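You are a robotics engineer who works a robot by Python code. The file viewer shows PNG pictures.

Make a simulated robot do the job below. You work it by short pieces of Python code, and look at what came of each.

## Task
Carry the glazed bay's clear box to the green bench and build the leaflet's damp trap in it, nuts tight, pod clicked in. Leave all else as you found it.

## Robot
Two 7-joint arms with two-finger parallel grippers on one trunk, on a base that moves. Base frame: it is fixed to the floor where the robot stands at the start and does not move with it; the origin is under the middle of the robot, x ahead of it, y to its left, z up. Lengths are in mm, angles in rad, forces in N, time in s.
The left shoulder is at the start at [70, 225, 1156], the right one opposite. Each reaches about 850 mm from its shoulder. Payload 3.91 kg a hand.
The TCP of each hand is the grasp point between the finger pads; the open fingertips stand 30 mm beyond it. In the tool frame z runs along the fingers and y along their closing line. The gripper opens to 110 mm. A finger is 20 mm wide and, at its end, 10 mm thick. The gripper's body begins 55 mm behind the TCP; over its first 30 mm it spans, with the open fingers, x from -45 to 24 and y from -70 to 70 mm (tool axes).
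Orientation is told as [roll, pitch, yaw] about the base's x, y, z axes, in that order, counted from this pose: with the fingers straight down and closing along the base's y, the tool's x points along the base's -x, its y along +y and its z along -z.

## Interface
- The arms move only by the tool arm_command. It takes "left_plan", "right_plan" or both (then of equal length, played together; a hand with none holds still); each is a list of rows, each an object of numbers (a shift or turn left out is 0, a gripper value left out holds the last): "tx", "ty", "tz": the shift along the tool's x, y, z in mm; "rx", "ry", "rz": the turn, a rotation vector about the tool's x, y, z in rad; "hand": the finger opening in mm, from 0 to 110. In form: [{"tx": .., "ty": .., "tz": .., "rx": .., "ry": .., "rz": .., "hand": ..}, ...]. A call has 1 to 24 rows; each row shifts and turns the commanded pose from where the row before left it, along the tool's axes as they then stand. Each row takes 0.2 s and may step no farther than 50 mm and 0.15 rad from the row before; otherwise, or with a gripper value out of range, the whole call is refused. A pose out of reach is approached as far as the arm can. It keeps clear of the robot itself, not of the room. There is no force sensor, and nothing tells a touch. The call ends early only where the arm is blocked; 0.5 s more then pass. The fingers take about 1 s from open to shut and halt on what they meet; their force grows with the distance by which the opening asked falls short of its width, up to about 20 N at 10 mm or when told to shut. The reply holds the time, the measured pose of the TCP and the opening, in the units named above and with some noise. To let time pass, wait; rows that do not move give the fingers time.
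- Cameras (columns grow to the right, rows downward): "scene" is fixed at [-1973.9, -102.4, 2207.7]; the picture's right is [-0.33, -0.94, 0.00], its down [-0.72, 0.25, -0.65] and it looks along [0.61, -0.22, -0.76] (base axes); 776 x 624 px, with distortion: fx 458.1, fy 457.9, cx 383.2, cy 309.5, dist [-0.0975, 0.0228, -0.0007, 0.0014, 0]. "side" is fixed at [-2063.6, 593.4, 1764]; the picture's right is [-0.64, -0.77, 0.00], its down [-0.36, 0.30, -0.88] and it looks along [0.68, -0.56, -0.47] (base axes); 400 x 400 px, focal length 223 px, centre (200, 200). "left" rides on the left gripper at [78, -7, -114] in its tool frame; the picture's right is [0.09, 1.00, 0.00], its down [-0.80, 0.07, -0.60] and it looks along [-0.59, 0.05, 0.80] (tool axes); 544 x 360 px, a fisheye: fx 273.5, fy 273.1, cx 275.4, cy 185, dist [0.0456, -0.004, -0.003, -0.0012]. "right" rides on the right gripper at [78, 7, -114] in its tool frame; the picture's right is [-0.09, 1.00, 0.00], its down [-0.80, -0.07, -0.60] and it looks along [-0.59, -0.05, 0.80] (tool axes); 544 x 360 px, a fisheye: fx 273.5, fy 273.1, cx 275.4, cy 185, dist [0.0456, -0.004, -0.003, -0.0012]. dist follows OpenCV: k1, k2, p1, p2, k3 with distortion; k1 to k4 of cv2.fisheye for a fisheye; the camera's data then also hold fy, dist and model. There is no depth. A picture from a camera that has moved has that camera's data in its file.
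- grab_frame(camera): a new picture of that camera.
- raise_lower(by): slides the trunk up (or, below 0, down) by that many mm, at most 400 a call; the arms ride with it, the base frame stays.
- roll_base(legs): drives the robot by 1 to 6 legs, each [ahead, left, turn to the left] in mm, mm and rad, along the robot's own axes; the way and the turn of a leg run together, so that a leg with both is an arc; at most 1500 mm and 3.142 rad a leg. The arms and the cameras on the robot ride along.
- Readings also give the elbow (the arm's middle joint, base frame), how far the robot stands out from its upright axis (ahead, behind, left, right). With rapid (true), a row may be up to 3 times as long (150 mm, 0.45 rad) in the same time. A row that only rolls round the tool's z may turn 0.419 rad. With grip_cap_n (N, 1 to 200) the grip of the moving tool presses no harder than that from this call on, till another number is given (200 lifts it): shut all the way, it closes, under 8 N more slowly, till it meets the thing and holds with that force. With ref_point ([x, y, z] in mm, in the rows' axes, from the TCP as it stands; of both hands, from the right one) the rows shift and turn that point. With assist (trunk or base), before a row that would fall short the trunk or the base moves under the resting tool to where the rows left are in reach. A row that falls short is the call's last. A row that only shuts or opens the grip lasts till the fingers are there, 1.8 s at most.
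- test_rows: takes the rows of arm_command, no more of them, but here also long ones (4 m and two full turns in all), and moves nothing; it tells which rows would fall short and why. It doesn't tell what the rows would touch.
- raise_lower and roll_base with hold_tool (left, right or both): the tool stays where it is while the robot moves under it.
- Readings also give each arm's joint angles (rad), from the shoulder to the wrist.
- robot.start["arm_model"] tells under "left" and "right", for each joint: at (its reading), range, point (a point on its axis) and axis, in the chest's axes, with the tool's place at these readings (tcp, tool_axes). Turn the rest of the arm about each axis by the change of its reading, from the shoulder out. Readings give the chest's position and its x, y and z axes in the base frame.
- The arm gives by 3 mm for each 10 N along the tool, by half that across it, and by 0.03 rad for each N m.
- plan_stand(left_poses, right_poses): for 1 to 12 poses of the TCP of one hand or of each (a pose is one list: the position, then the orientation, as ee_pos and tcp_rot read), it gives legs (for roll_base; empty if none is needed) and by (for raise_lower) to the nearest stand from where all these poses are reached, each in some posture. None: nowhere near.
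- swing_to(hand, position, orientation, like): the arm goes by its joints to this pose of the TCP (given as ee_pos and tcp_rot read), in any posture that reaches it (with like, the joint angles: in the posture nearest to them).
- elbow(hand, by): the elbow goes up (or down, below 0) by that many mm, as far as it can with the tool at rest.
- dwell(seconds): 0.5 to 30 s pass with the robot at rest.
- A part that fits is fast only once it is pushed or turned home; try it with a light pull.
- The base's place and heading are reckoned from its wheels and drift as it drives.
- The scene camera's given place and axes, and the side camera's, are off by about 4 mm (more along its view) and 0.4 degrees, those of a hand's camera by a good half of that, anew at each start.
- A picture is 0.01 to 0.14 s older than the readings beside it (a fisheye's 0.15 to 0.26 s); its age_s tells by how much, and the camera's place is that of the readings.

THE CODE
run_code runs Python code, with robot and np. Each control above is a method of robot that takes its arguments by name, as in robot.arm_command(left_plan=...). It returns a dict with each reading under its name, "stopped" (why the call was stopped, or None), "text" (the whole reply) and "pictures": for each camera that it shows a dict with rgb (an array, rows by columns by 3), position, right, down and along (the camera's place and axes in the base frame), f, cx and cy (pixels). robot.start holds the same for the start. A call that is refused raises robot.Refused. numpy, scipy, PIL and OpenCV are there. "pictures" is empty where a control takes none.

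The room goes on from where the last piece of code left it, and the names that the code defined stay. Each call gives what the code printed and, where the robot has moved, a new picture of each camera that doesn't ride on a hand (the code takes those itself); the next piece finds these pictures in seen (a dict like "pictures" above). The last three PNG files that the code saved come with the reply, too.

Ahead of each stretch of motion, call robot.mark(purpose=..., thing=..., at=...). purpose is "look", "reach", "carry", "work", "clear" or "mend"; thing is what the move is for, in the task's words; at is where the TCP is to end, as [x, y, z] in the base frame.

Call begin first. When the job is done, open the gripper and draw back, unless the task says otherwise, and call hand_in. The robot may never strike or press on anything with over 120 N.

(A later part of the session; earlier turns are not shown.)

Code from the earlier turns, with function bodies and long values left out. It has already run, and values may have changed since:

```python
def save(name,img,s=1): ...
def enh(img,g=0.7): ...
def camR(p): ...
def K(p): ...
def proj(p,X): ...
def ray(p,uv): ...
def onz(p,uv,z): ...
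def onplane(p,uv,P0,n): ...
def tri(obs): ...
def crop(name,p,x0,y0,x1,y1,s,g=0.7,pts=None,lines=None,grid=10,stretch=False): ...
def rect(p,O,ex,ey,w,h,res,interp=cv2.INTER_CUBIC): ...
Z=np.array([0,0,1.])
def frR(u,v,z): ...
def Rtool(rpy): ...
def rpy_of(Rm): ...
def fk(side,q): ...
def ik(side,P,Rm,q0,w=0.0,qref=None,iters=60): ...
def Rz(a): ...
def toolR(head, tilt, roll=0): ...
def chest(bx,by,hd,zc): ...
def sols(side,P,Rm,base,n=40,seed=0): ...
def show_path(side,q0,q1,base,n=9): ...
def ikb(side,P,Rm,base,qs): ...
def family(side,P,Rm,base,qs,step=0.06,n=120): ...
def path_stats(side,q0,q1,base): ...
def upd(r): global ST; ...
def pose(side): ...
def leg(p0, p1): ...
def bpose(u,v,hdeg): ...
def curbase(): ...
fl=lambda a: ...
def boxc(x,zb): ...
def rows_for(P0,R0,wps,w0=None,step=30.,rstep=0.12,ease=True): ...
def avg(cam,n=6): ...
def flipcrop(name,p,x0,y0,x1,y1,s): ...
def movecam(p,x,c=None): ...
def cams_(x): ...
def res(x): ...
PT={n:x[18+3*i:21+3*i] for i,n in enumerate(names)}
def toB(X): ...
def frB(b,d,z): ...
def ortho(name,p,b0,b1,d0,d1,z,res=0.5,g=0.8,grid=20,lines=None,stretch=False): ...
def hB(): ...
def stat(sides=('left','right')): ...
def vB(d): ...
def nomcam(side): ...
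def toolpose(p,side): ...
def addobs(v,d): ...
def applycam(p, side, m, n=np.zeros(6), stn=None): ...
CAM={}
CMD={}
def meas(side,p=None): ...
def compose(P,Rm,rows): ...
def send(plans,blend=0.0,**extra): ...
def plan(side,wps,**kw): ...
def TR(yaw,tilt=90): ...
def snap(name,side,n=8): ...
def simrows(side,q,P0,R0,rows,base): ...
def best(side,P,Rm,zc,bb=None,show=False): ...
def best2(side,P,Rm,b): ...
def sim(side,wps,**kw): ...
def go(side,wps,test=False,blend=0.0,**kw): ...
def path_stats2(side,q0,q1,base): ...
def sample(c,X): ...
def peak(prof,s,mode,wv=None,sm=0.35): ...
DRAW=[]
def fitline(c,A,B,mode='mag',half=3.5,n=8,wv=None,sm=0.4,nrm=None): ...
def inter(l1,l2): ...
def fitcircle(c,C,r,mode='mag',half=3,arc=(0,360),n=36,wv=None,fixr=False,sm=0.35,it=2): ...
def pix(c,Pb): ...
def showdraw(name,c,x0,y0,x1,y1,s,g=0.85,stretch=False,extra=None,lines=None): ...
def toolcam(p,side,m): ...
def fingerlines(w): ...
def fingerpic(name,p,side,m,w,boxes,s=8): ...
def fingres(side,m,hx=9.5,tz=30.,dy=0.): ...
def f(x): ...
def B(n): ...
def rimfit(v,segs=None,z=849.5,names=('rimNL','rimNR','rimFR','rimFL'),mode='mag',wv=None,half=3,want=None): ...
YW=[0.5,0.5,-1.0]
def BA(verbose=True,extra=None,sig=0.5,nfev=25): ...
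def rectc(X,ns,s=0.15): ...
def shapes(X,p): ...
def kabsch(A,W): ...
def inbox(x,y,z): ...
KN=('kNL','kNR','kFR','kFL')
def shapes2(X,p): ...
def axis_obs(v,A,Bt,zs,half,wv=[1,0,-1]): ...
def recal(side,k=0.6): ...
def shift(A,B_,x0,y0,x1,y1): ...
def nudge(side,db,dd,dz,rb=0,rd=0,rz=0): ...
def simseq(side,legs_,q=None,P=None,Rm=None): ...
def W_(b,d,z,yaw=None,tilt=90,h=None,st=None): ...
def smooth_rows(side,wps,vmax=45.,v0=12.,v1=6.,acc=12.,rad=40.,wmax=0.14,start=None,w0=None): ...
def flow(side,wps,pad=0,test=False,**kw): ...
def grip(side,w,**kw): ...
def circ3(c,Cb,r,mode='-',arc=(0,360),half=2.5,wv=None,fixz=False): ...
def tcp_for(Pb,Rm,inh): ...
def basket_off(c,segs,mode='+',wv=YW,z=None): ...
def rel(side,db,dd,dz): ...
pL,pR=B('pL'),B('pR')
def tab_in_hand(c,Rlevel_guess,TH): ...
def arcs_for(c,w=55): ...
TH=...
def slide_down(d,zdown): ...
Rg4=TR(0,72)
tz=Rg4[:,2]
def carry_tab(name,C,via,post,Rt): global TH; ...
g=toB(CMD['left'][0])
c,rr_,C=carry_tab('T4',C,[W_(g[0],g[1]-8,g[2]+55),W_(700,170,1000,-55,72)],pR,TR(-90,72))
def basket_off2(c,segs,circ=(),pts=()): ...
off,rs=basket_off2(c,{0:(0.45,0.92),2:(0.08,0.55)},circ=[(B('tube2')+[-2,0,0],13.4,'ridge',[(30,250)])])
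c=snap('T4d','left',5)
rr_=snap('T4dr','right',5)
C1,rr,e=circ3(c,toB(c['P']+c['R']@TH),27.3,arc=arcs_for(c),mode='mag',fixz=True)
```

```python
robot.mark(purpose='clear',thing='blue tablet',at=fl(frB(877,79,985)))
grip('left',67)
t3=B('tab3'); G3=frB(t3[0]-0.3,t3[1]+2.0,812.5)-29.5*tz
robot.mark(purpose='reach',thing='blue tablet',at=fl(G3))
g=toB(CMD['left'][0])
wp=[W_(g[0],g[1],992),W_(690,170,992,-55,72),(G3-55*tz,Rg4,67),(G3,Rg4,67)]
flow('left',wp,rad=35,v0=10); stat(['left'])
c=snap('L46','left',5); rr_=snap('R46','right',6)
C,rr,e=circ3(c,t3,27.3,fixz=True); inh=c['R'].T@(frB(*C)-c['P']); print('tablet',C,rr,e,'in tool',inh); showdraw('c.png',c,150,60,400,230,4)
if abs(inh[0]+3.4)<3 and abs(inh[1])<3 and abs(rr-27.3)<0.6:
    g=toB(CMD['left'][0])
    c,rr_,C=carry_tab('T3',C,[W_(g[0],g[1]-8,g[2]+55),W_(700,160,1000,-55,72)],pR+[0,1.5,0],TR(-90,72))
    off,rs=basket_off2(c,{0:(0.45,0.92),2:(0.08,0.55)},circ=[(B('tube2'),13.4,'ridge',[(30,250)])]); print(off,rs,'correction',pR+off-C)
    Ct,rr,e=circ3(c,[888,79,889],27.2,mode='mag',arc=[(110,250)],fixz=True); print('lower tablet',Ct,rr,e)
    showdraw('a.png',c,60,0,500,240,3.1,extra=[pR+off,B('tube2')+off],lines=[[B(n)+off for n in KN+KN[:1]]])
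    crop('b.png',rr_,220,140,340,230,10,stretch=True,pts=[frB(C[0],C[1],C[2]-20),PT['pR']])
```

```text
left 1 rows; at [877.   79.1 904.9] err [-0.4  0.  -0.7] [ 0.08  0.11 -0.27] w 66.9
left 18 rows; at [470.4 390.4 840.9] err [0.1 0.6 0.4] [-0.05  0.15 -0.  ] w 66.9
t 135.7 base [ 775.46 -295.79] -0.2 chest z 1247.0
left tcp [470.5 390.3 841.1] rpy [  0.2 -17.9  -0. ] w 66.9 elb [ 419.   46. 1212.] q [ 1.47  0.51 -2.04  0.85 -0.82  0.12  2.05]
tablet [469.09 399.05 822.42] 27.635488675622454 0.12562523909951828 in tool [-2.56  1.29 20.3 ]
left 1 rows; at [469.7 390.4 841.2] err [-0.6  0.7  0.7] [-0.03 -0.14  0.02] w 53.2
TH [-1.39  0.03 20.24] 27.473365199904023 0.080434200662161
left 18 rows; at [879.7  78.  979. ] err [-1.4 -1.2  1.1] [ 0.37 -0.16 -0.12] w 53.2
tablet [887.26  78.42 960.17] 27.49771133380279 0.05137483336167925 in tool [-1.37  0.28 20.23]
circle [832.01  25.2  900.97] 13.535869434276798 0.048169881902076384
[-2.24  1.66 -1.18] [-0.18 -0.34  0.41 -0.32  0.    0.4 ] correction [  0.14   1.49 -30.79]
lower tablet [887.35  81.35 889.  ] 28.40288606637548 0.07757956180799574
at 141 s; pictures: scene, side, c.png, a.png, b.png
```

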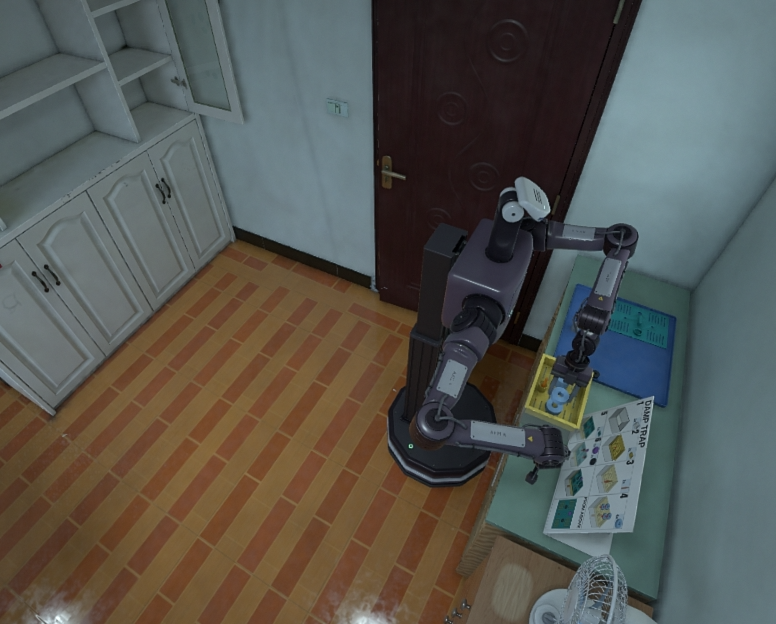

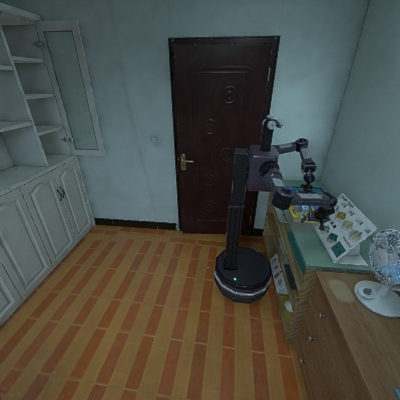

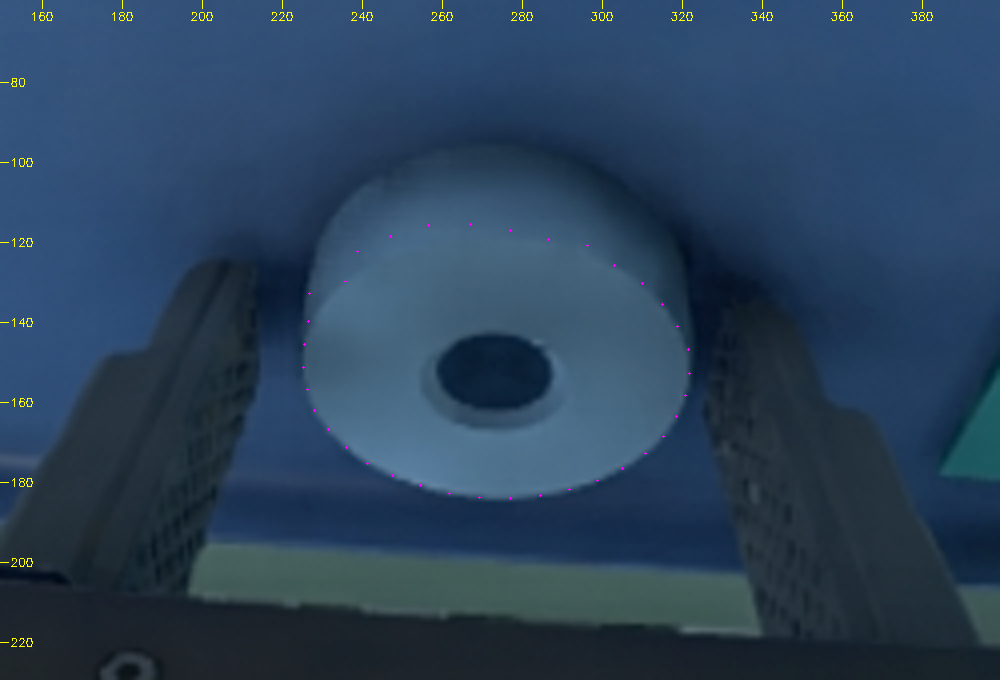

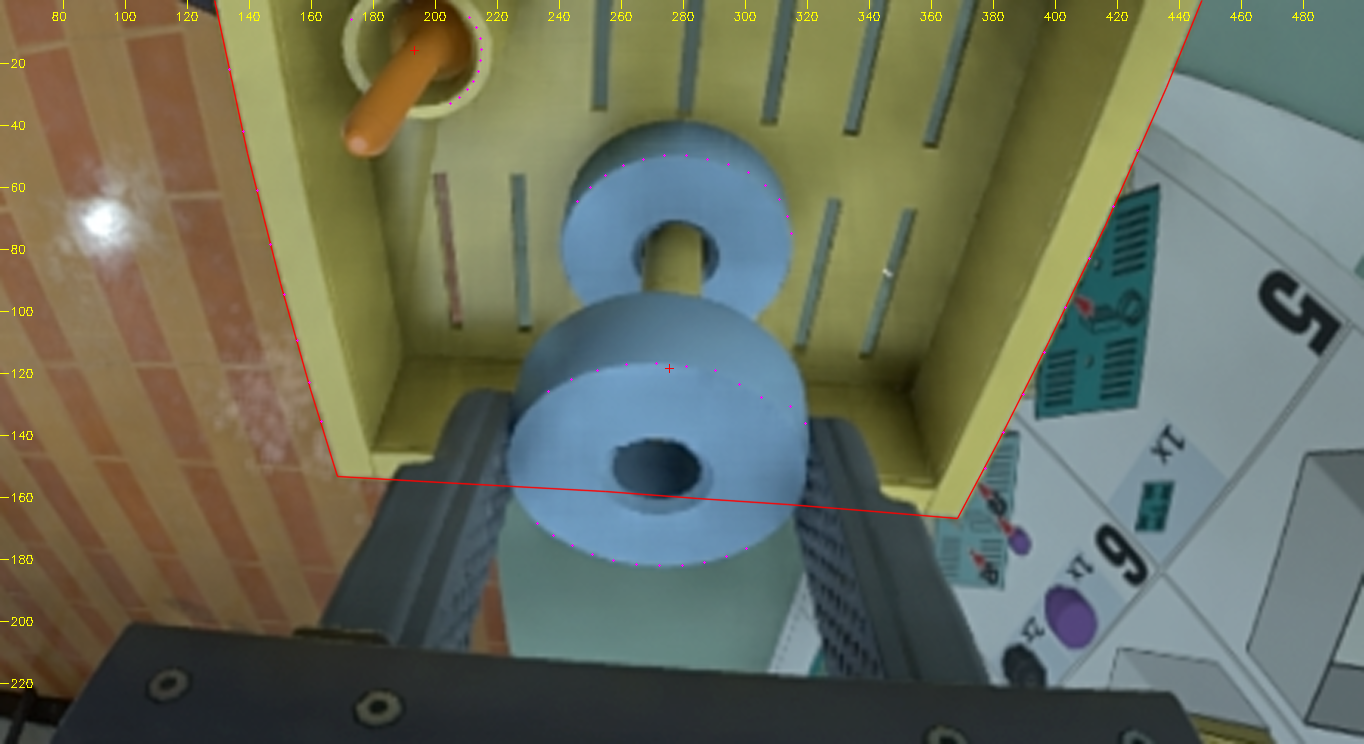

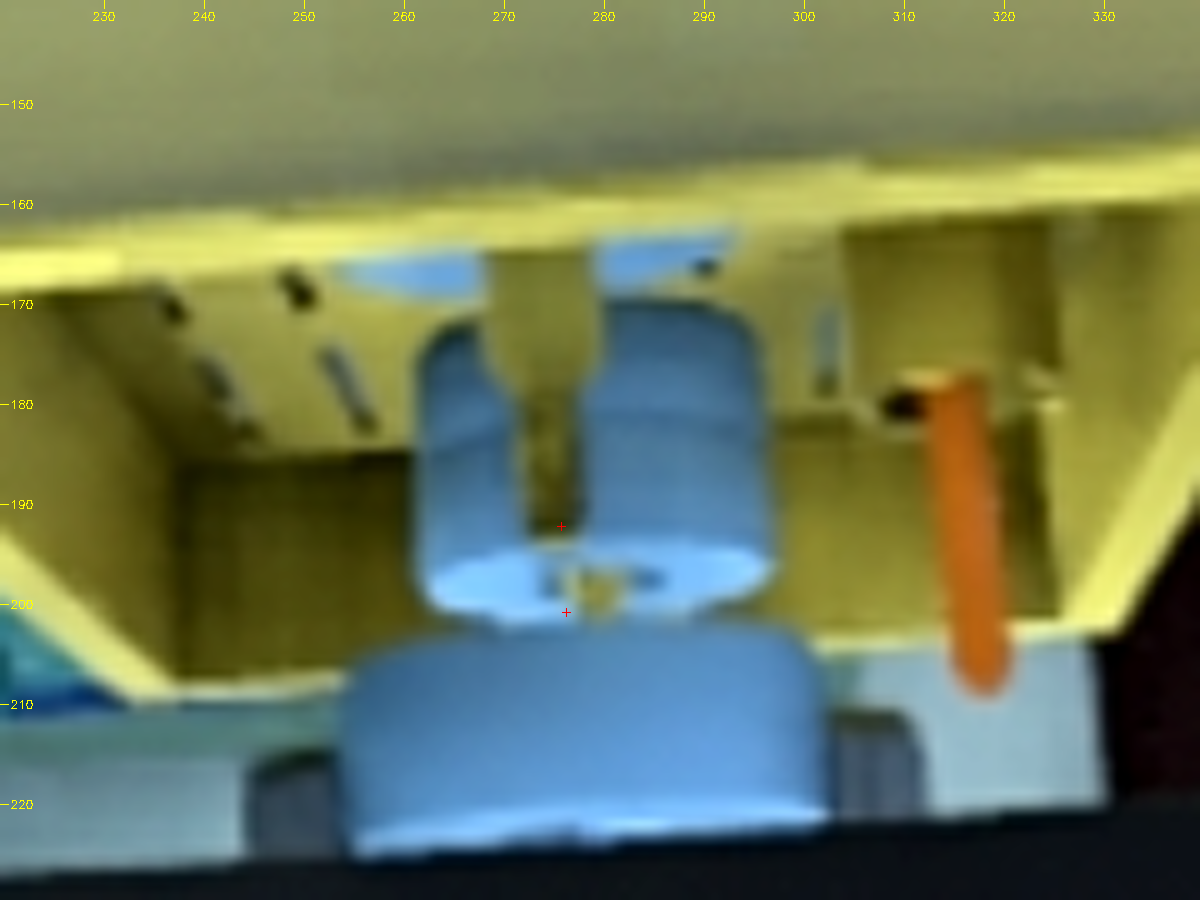

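```python
slide_down([0.1,0.8],-50.8)
c=snap('T3d','left',6); rr_=snap('T3dr','right',5)
C1,rr,e=circ3(c,toB(c['P']+c['R']@TH),27.3,arc=arcs_for(c),mode='mag',fixz=True); print('tablet',C1,rr,e,'in tool',c['R'].T@(frB(*C1)-c['P']))
print(shift(CAM['T3r'],rr_,325,150,360,175))
showdraw('a.png',c,60,0,500,240,3.1,lines=[[B(n) for n in KN+KN[:1]]])
crop('b.png',rr_,220,140,340,230,10,stretch=True)
ortho('c.png',CAM['L16'],195,400,175,445,808,res=0.25,grid=10);
```

```text
left 9 rows; at [880.8  78.6 928.5] err [-0.3 -1.5  1.5] [ 0.28 -0.17 -0.04] w 53.4
tablet [888.57  78.9  909.7 ] 27.605206271272053 0.10193683457059066 in tool [-1.5   0.25 20.28]
(0.979, array([ 0.29, -0.4 ], dtype=float32))
at 143 s; pictures: scene, side, a.png, b.png, c.png
```

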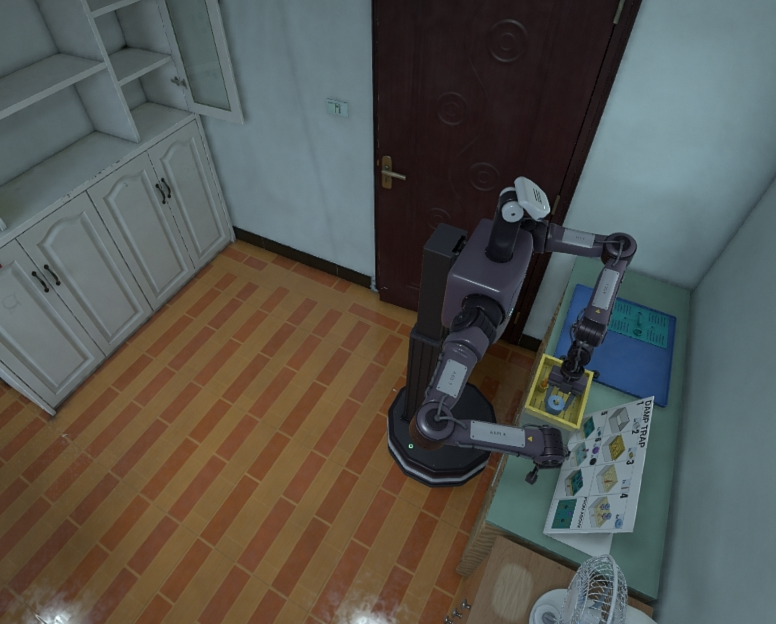

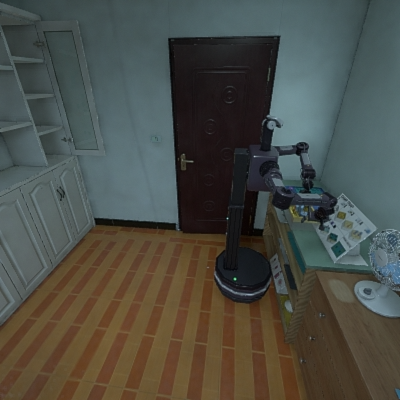

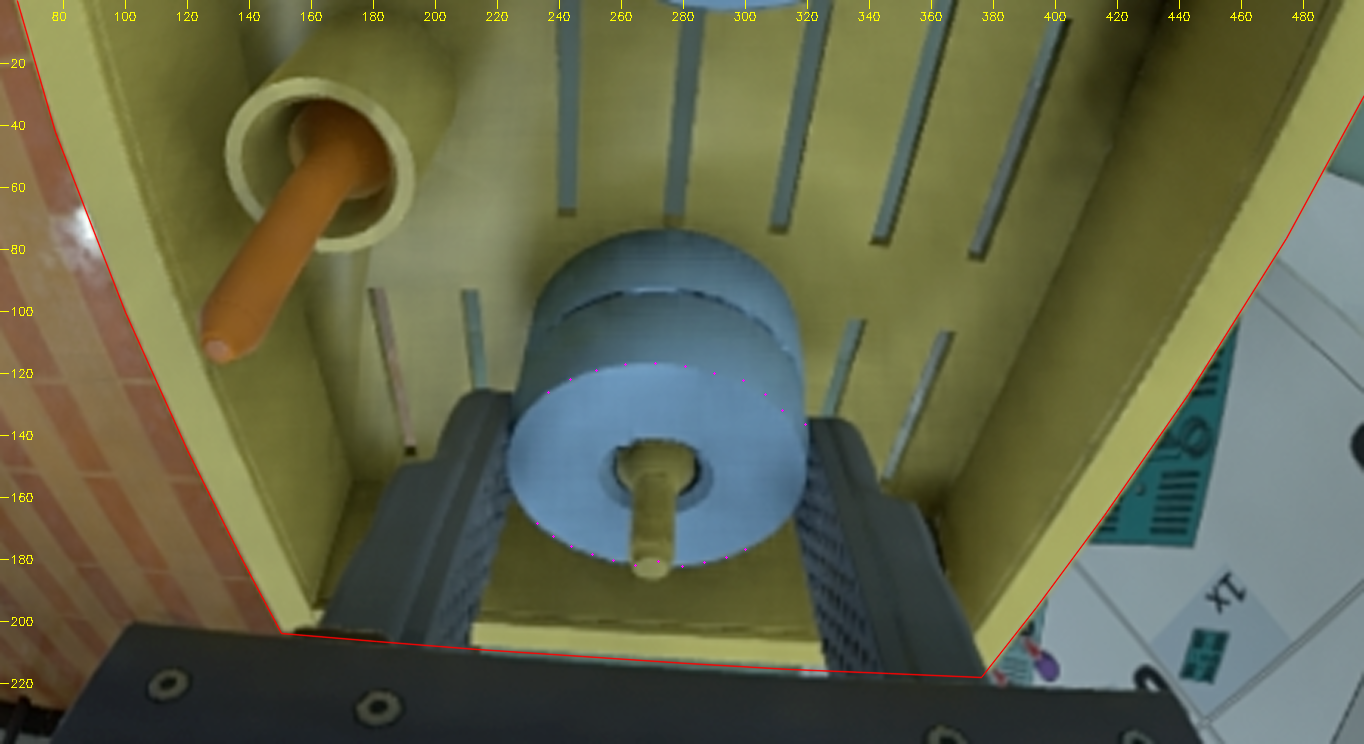

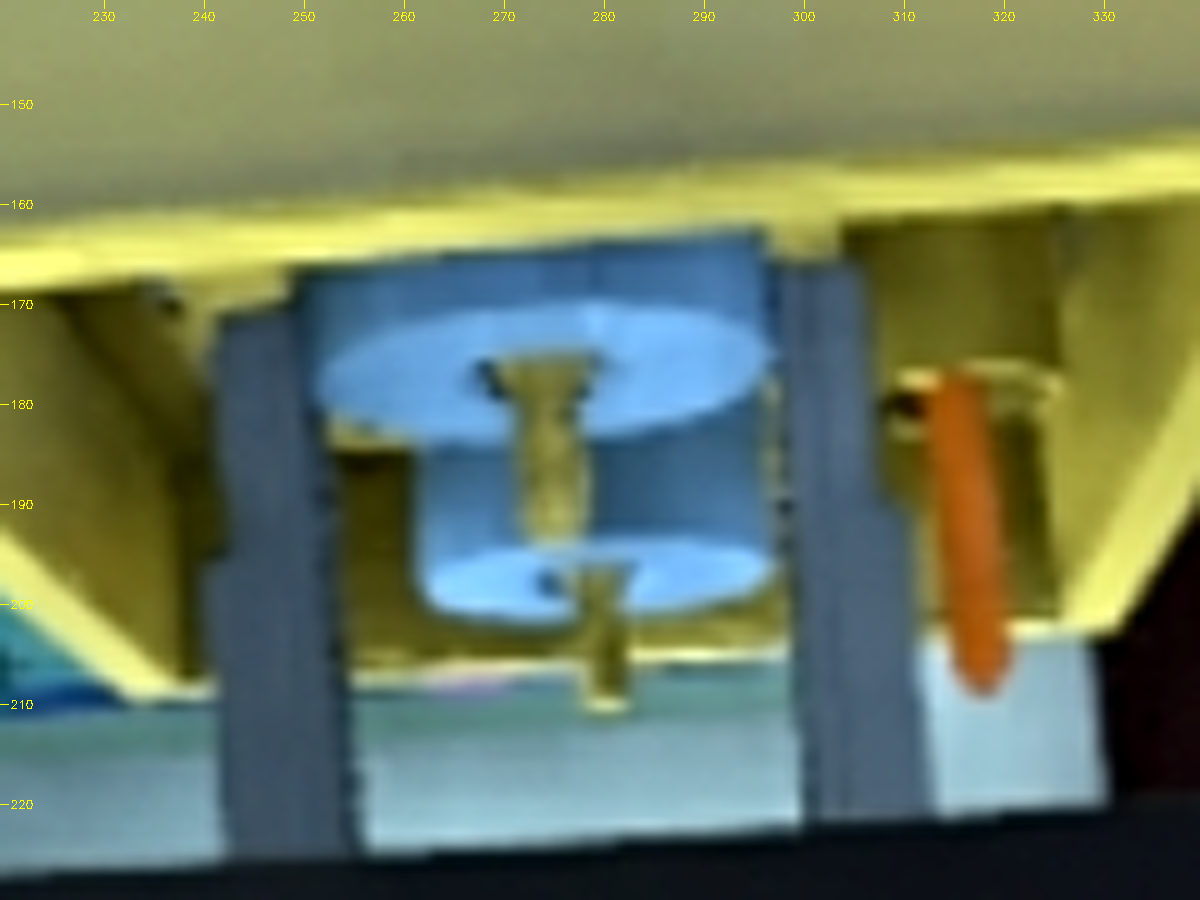

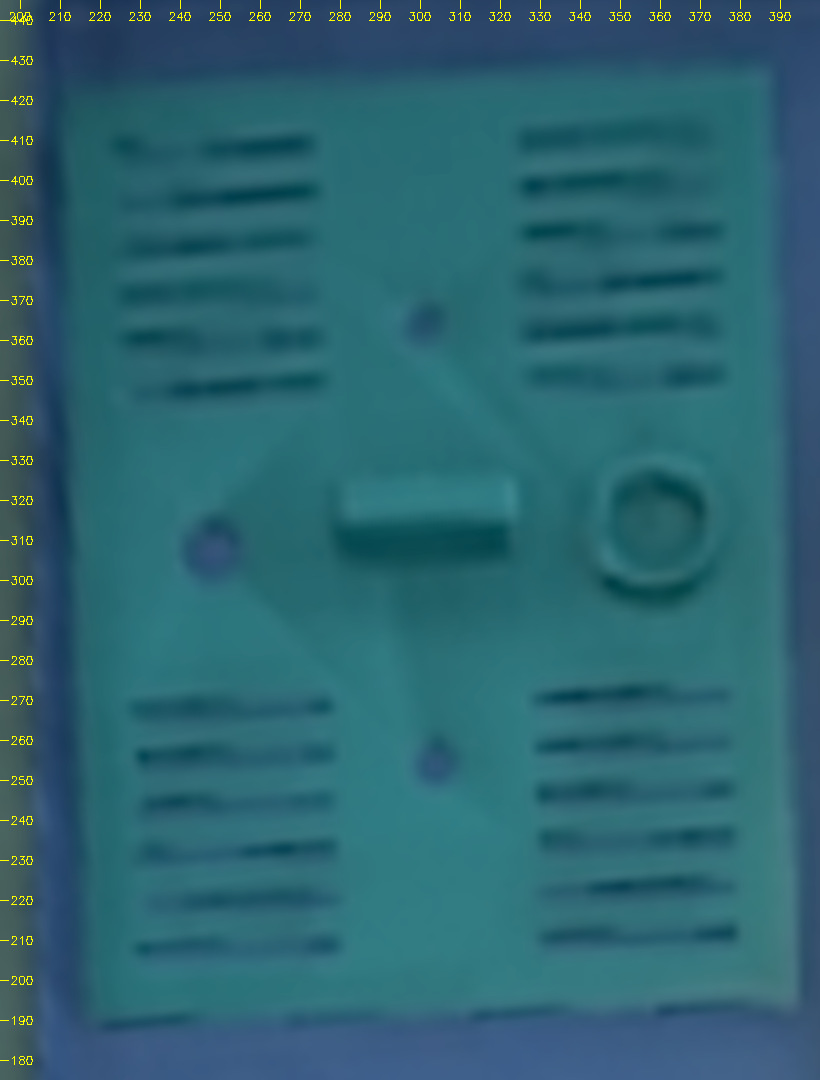

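```python
robot.mark(purpose='clear',thing='blue tablet',at=fl(frB(880,79,985)))
grip('left',67)
robot.mark(purpose='reach',thing='green lid',at=fl(frB(302.3,309,841)))
g=toB(CMD['left'][0])
flow('left',[W_(g[0],g[1],985,h=67),W_(820,82,1000,-180,90,h=36)],rad=25,v0=10,v1=20,wmax=0.148,pad=1)
c=snap('L47','left',10); rr_=snap('R47','right',8)
crop('a.png',c,100,0,460,230,3.8,g=0.85,grid=20,pts=[PT[n] for n in KN+('pL','pR','tube2')])
crop('b.png',rr_,170,140,370,230,7,stretch=True)
```

```text
left 1 rows; at [880.3  78.1 927.9] err [-0.9 -2.   0.9] [ 0.09 -0.11  0.02] w 67.1
left 15 rows; at [818.7  81.3 999.2] err [-1.3 -0.7 -0.8] [ 0.05 -0.22 -0.51] w 35.9
at 147 s; pictures: scene, side, a.png, b.png
```

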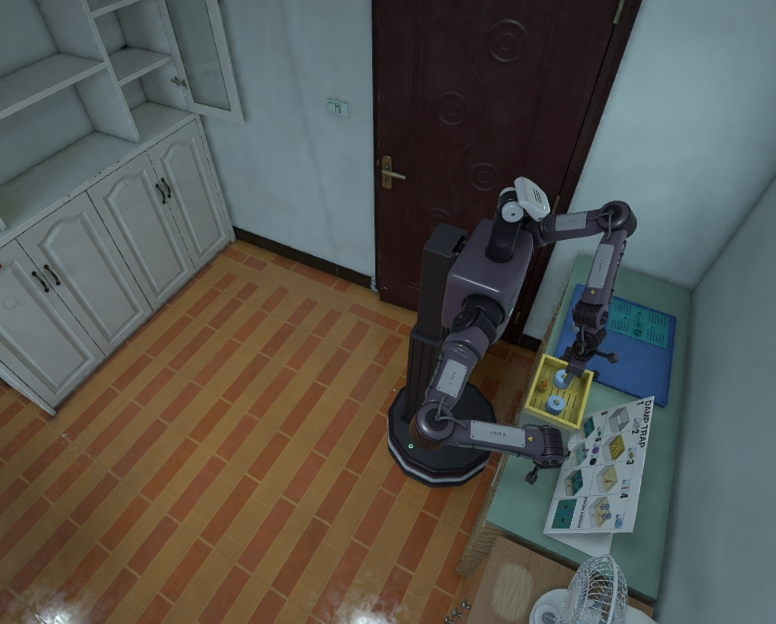

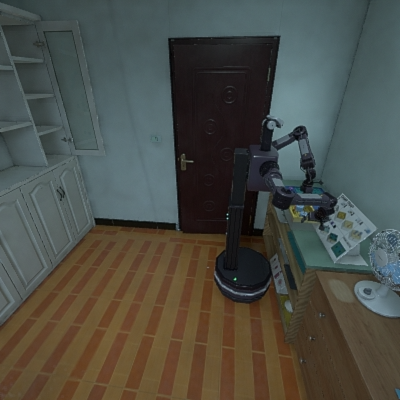

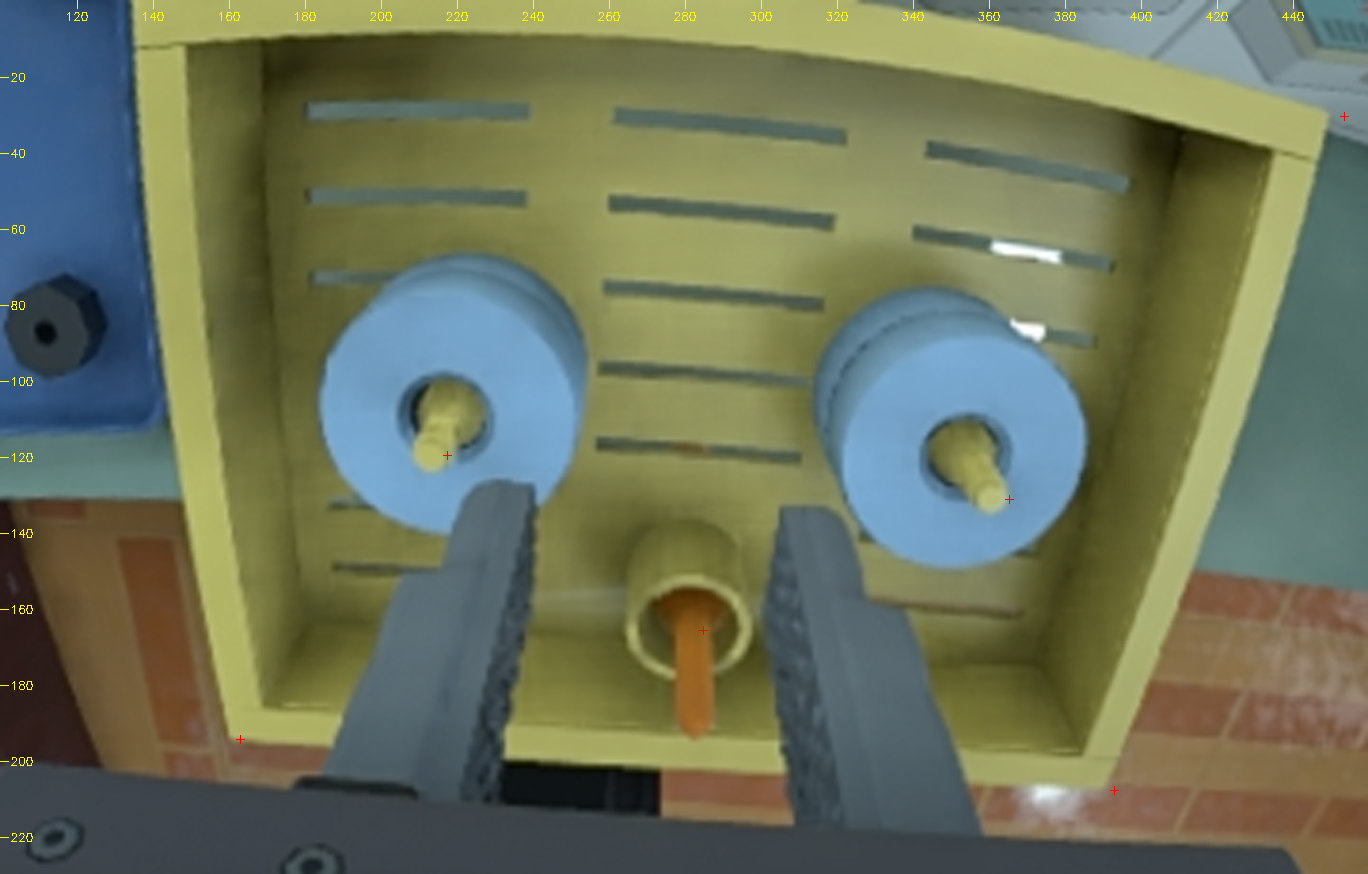

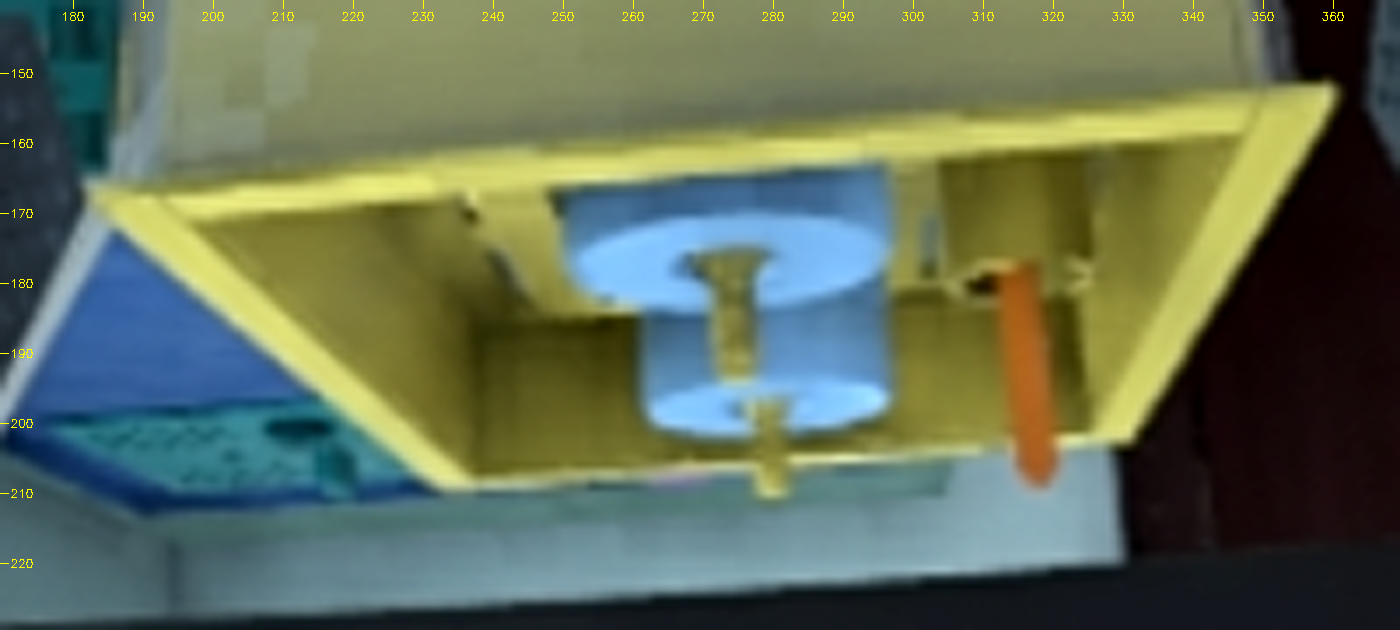

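```python
import inspect
stat()
cL=CAM['L47']; cR=CAM['R47']
crop('a.png',cL,0,0,544,360,2,g=0.8,grid=20)
crop('b.png',cR,140,100,400,260,4,g=0.8)
crop('c.png',cL,180,80,400,220,5,g=0.9)
```

```text
t 146.6 base [ 775.46 -295.79] -0.2 chest z 1246.0
left tcp [819.2  81.6 998.6] rpy [  0.2   0.1 179.5] w 35.9 elb [ 567.   27. 1411.] q [ 2.18  0.02 -2.08  1.9  -0.91  0.42  0.3 ]
right tcp [1068.2   70.8  966.1] rpy [  0.2 -38.1  89.7] w 110.0 elb [1301. -210. 1237.] q [-0.76  1.54  0.57  2.02 -1.12  0.5   0.49]
at 147 s; pictures: a.png, b.png, c.png
```

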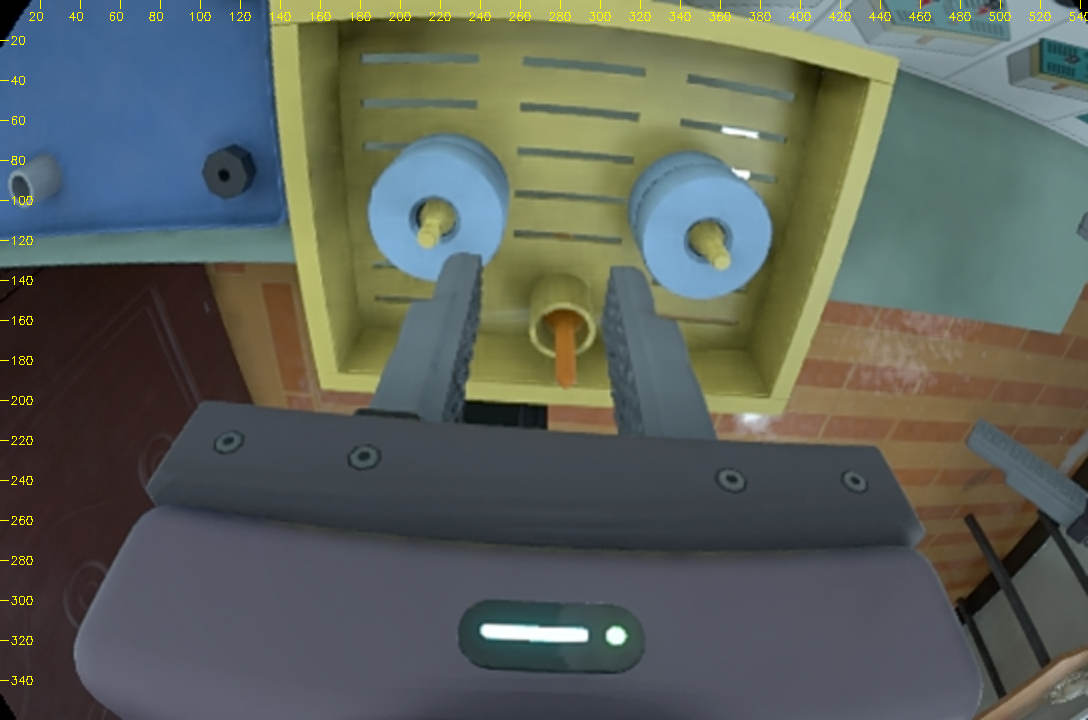

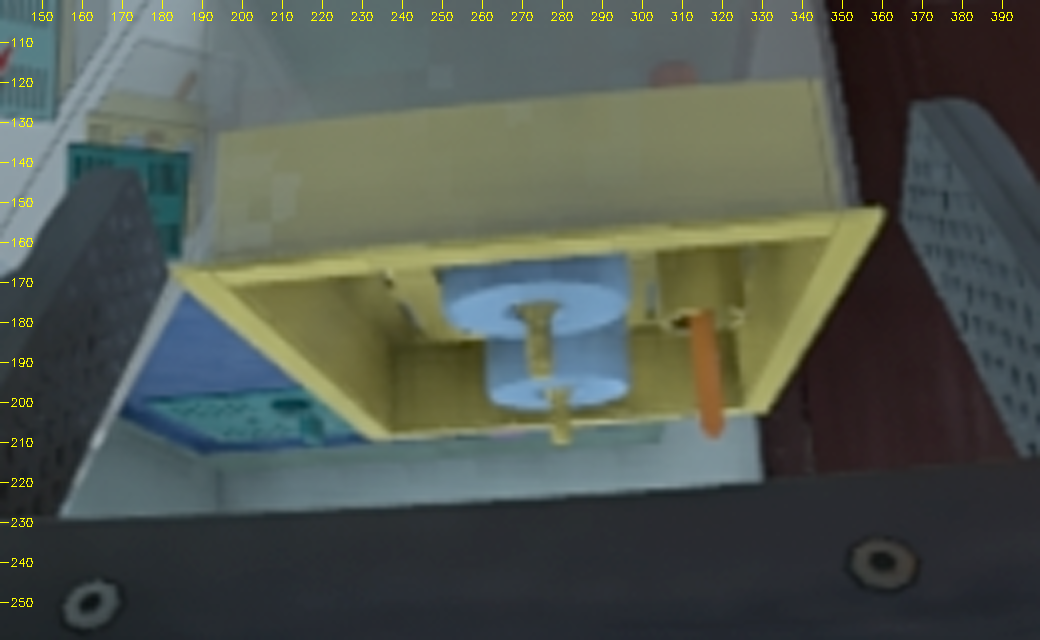

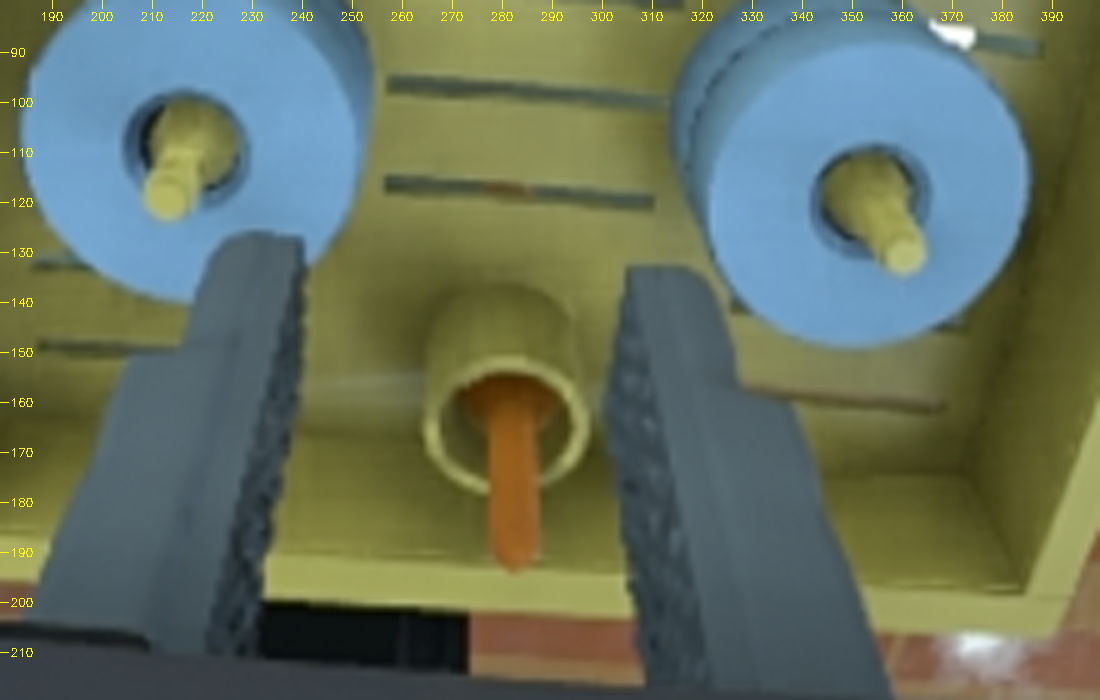

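```python
np.set_printoptions(precision=2,suppress=True)
for nm,uv,z in [('pL',(212.9,119.6),930.5),('pR',(360.3,130.7),930.5),('float',(282.4,191.5),938),('nut1',(111.5,87),823.6)]:
    print(nm,toB(onz(cL,uv,z)[0]))
for nm,a,b in [('pL',(212.9,119.6),(279.3,209.3)),('pR',(360.3,130.7),(274.2,193.3)),('float',(282.4,192.5),(317.5,208.5))]:
    X,e=tri([(cL,a),(cR,b)]); print(nm,toB(X),e)
print(basket_off2(cL,{0:(0.05,0.2),1:(0.1,0.9),3:(0.1,0.9)},pts=[(B('pL'),(212.9,119.6)),(B('pR'),(360.3,130.7))]))
print([ (n,B(n)) for n in KN])
crop('a.png',cR,255,170,335,220,12,g=0.9)
print([k for k in CAM.keys()])
```

```text
pL [776.17  77.73 930.5 ]
pR [885.74  77.9  930.5 ]
float [831.85  21.59 938.  ]
nut1 [630.17  71.11 823.6 ]
pL [776.44  78.82 931.05] [array([ 0.2, -1.1]), array([0.5, 0.2])]
pR [885.38  79.06 931.41] [array([ 0.2, -0.9]), array([0.6, 0.2])]
float [831.35  25.66 943.76] [array([ 0.1, -0.6]), array([0.3, 0.2])]
(array([-2.94, -0.38, -0.14]), array([-0.16,  0.2 ,  0.58,  0.18, -0.08, -0.38,  0.29, -0.05,  0.92,  0.01]))
[('kNL', array([717.52, -10.72, 912.53])), ('kNR', array([951.25, -10.78, 912.67])), ('kFR', array([951.26, 166.96, 912.63])), ('kFL', array([717.55, 167.05, 912.47]))]
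['R7', 'L7', 'R9', 'L9', 'S', 'R13', 'L13', 'R14', 'R15', 'R16', 'L16', 'R17', 'L17', 'L18', 'R18', 'L19', 'L20', 'R20', 'L21', 'R21', 'L22', 'L23', 'R23', 'R24', 'L24', 'R25', 'L26', 'R26', 'L27', 'L28', 'L29', 'L30', 'R30', 'L31', 'R31', 'R32', 'L32', 'R33', 'L33', 'L34', 'L35', 'L36', 'R36', 'L37', 'R37', 'L38', 'L39', 'R39', 'L40', 'R40', 'L41', 'L42', 'L43', 'R43', 'L44', 'R44', 'L45', 'R45', 'T4g', 'T4h', 'T4r', 'T4d', 'T4dr', 'L46', 'R46', 'T3g', 'T3h', 'T3r', 'T3d', 'T3dr', 'L47', 'R47']
at 147 s; pictures: a.png
```

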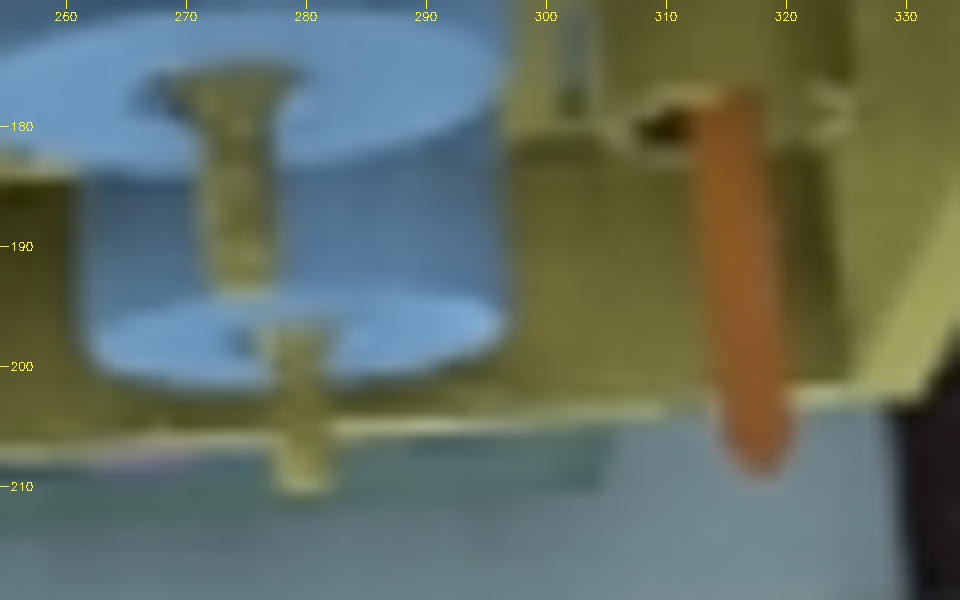

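```python
wps=[W_(690,140,995,-200),W_(330,298,925,-266),W_(302.3,309,888,-268.7)]
simseq('left',[('to lid',wps),('down',[W_(302.3,309,841.5,-268.7)]),('up',[W_(302.3,309,900,-268.7),W_(600,150,1010,-215),W_(831,78.5,1010,-180)]),('place',[W_(831,78.5,950,-180)])])
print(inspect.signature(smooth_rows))
flow('left',wps,test=True)
```

```text
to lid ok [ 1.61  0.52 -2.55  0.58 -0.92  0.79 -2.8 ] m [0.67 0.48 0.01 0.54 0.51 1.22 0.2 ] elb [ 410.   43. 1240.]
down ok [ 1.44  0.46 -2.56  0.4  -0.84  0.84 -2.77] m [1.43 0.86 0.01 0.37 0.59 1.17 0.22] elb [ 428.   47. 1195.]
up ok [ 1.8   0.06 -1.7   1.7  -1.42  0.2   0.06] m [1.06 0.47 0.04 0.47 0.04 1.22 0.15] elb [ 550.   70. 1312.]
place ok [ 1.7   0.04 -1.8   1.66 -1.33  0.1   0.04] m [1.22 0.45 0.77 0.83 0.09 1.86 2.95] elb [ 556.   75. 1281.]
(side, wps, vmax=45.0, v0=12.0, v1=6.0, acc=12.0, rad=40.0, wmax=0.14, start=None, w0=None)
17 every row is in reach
at 147 s; pictures: scene, side
```

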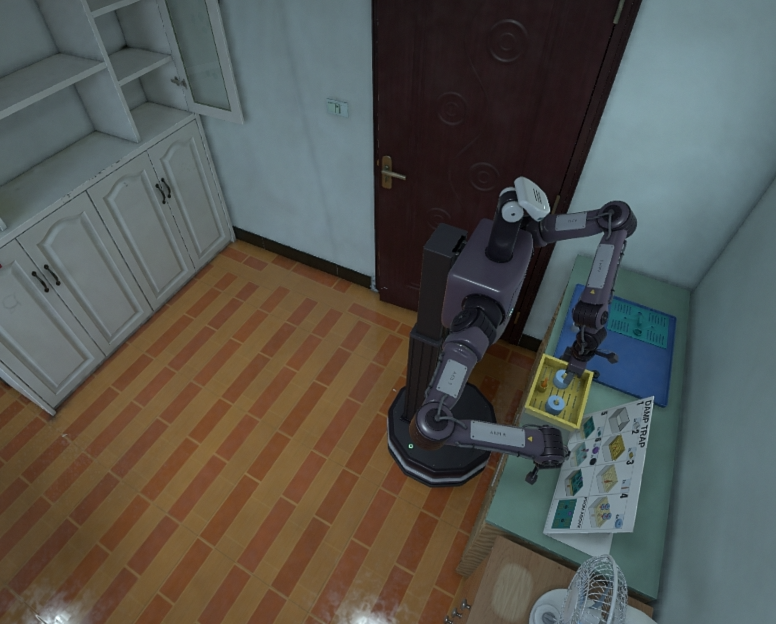

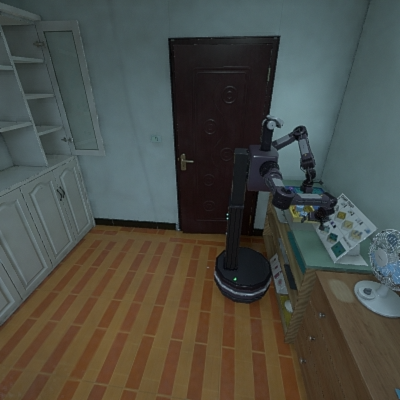

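```python
robot.mark(purpose='reach',thing='green lid',at=[float(v) for v in frB(302.3,309,841.5)])
flow('left',wps,pad=1)
stat()
c=snap('L48','left')
crop('a.png',c,0,0,544,360,2,g=0.8,grid=20,pts=[frB(302.3,309,831),frB(303.4,253.9,808),frB(301.2,364.2,808),frB(357,311,808)])
ortho('b.png',c,190,420,170,450,808,res=0.3)
```

```text
left 18 rows; at [301.6 309.9 887.8] err [-0.7  0.9 -0.2] [ 0.36 -0.06 -0.37] w 35.9
t 151.3 base [ 775.46 -295.79] -0.2 chest z 1247.5
left tcp [301.4 310.3 887.3] rpy [-0.4  0.  91. ] w 35.9 elb [ 392.   32. 1246.] q [ 1.62  0.61 -2.4   0.66 -1.03  0.64 -2.9 ]
right tcp [1068.6   71.3  967.1] rpy [  0.2 -38.1  89.7] w 110.0 elb [1299. -212. 1239.] q [-0.76  1.54  0.57  2.02 -1.12  0.5   0.48]
at 151 s; pictures: scene, side, a.png, b.png
```

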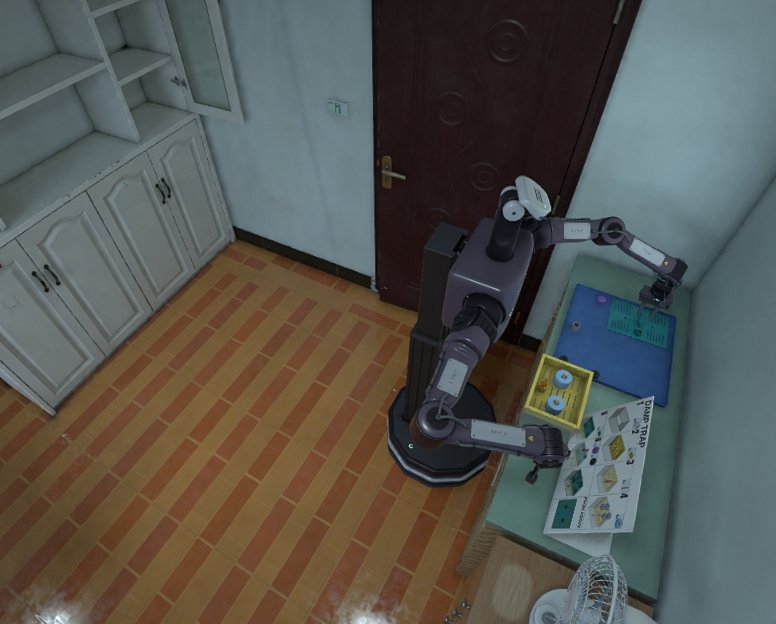

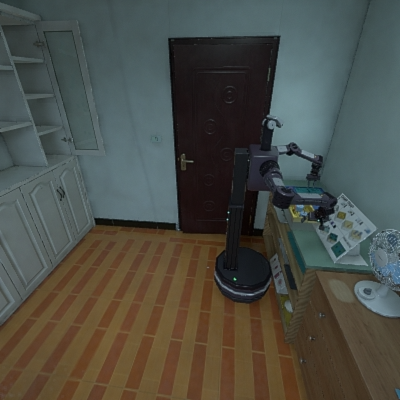

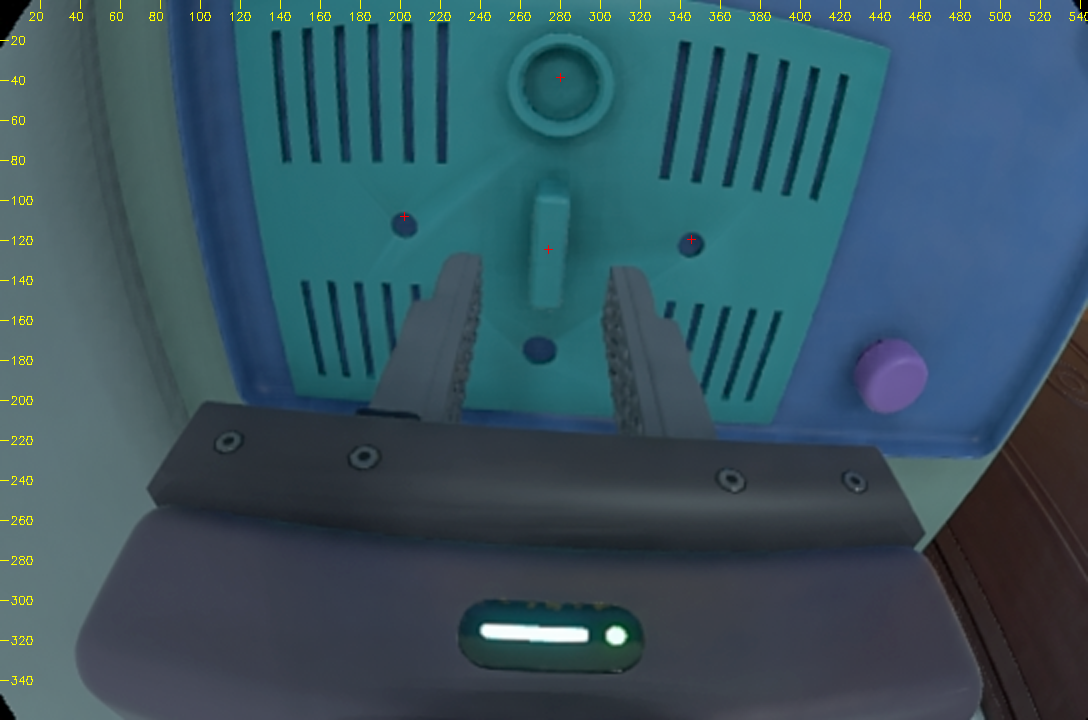

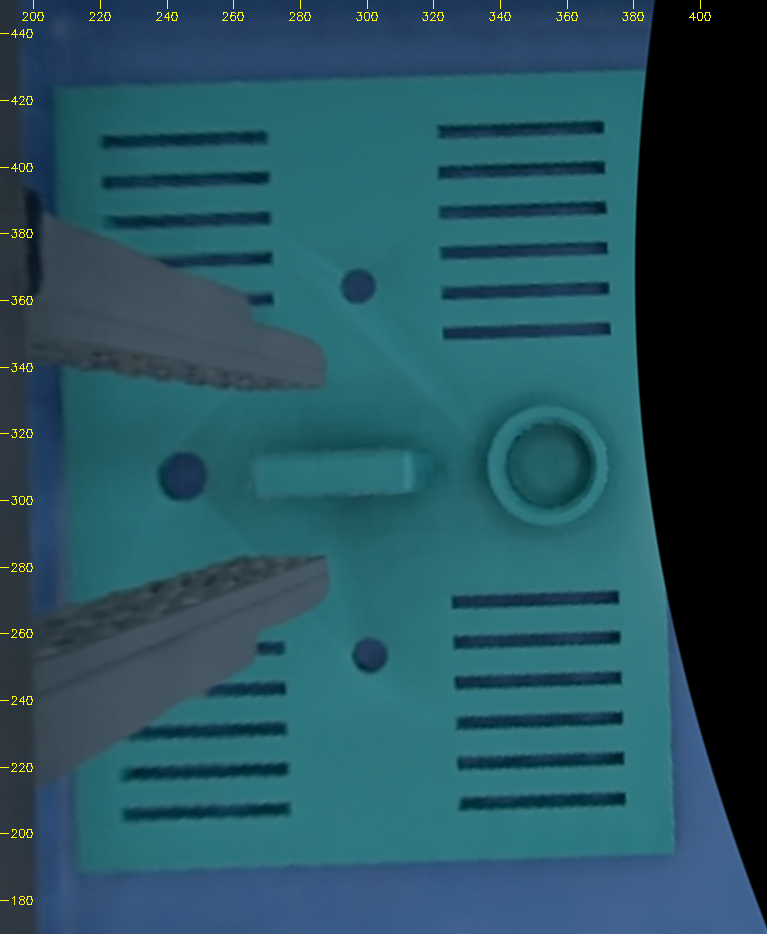

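```python
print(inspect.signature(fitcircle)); 
c=CAM['L48']
print(toB(c['position']))
for nm,Q,r_,mode in [('hF',(297.4,364.2,808),5.2,'+'),('hN',(301,253.5,808),5.2,'+'),('hfl',(245,307,808),7,'+')]:
    for md in '+-':
        try: print(nm,md,fitcircle(c,np.array(Q,float),r_,md,half=2.5,it=3))
        except Exception as e: print(e)
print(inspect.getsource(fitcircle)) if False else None
crop('a.png',c,240,5,320,85,10,g=0.8)
crop('b.png',c,410,160,480,220,12,g=0.8)
```

```text
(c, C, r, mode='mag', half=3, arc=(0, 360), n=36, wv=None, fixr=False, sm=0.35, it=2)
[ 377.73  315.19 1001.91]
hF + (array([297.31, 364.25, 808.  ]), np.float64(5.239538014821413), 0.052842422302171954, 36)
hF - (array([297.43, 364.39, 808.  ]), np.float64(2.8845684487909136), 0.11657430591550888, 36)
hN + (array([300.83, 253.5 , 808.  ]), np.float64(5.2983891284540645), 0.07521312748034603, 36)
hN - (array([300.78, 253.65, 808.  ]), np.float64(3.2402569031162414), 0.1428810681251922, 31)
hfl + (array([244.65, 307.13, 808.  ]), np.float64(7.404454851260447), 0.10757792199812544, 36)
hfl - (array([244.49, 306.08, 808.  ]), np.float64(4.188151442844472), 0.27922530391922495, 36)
at 151 s; pictures: a.png, b.png
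```

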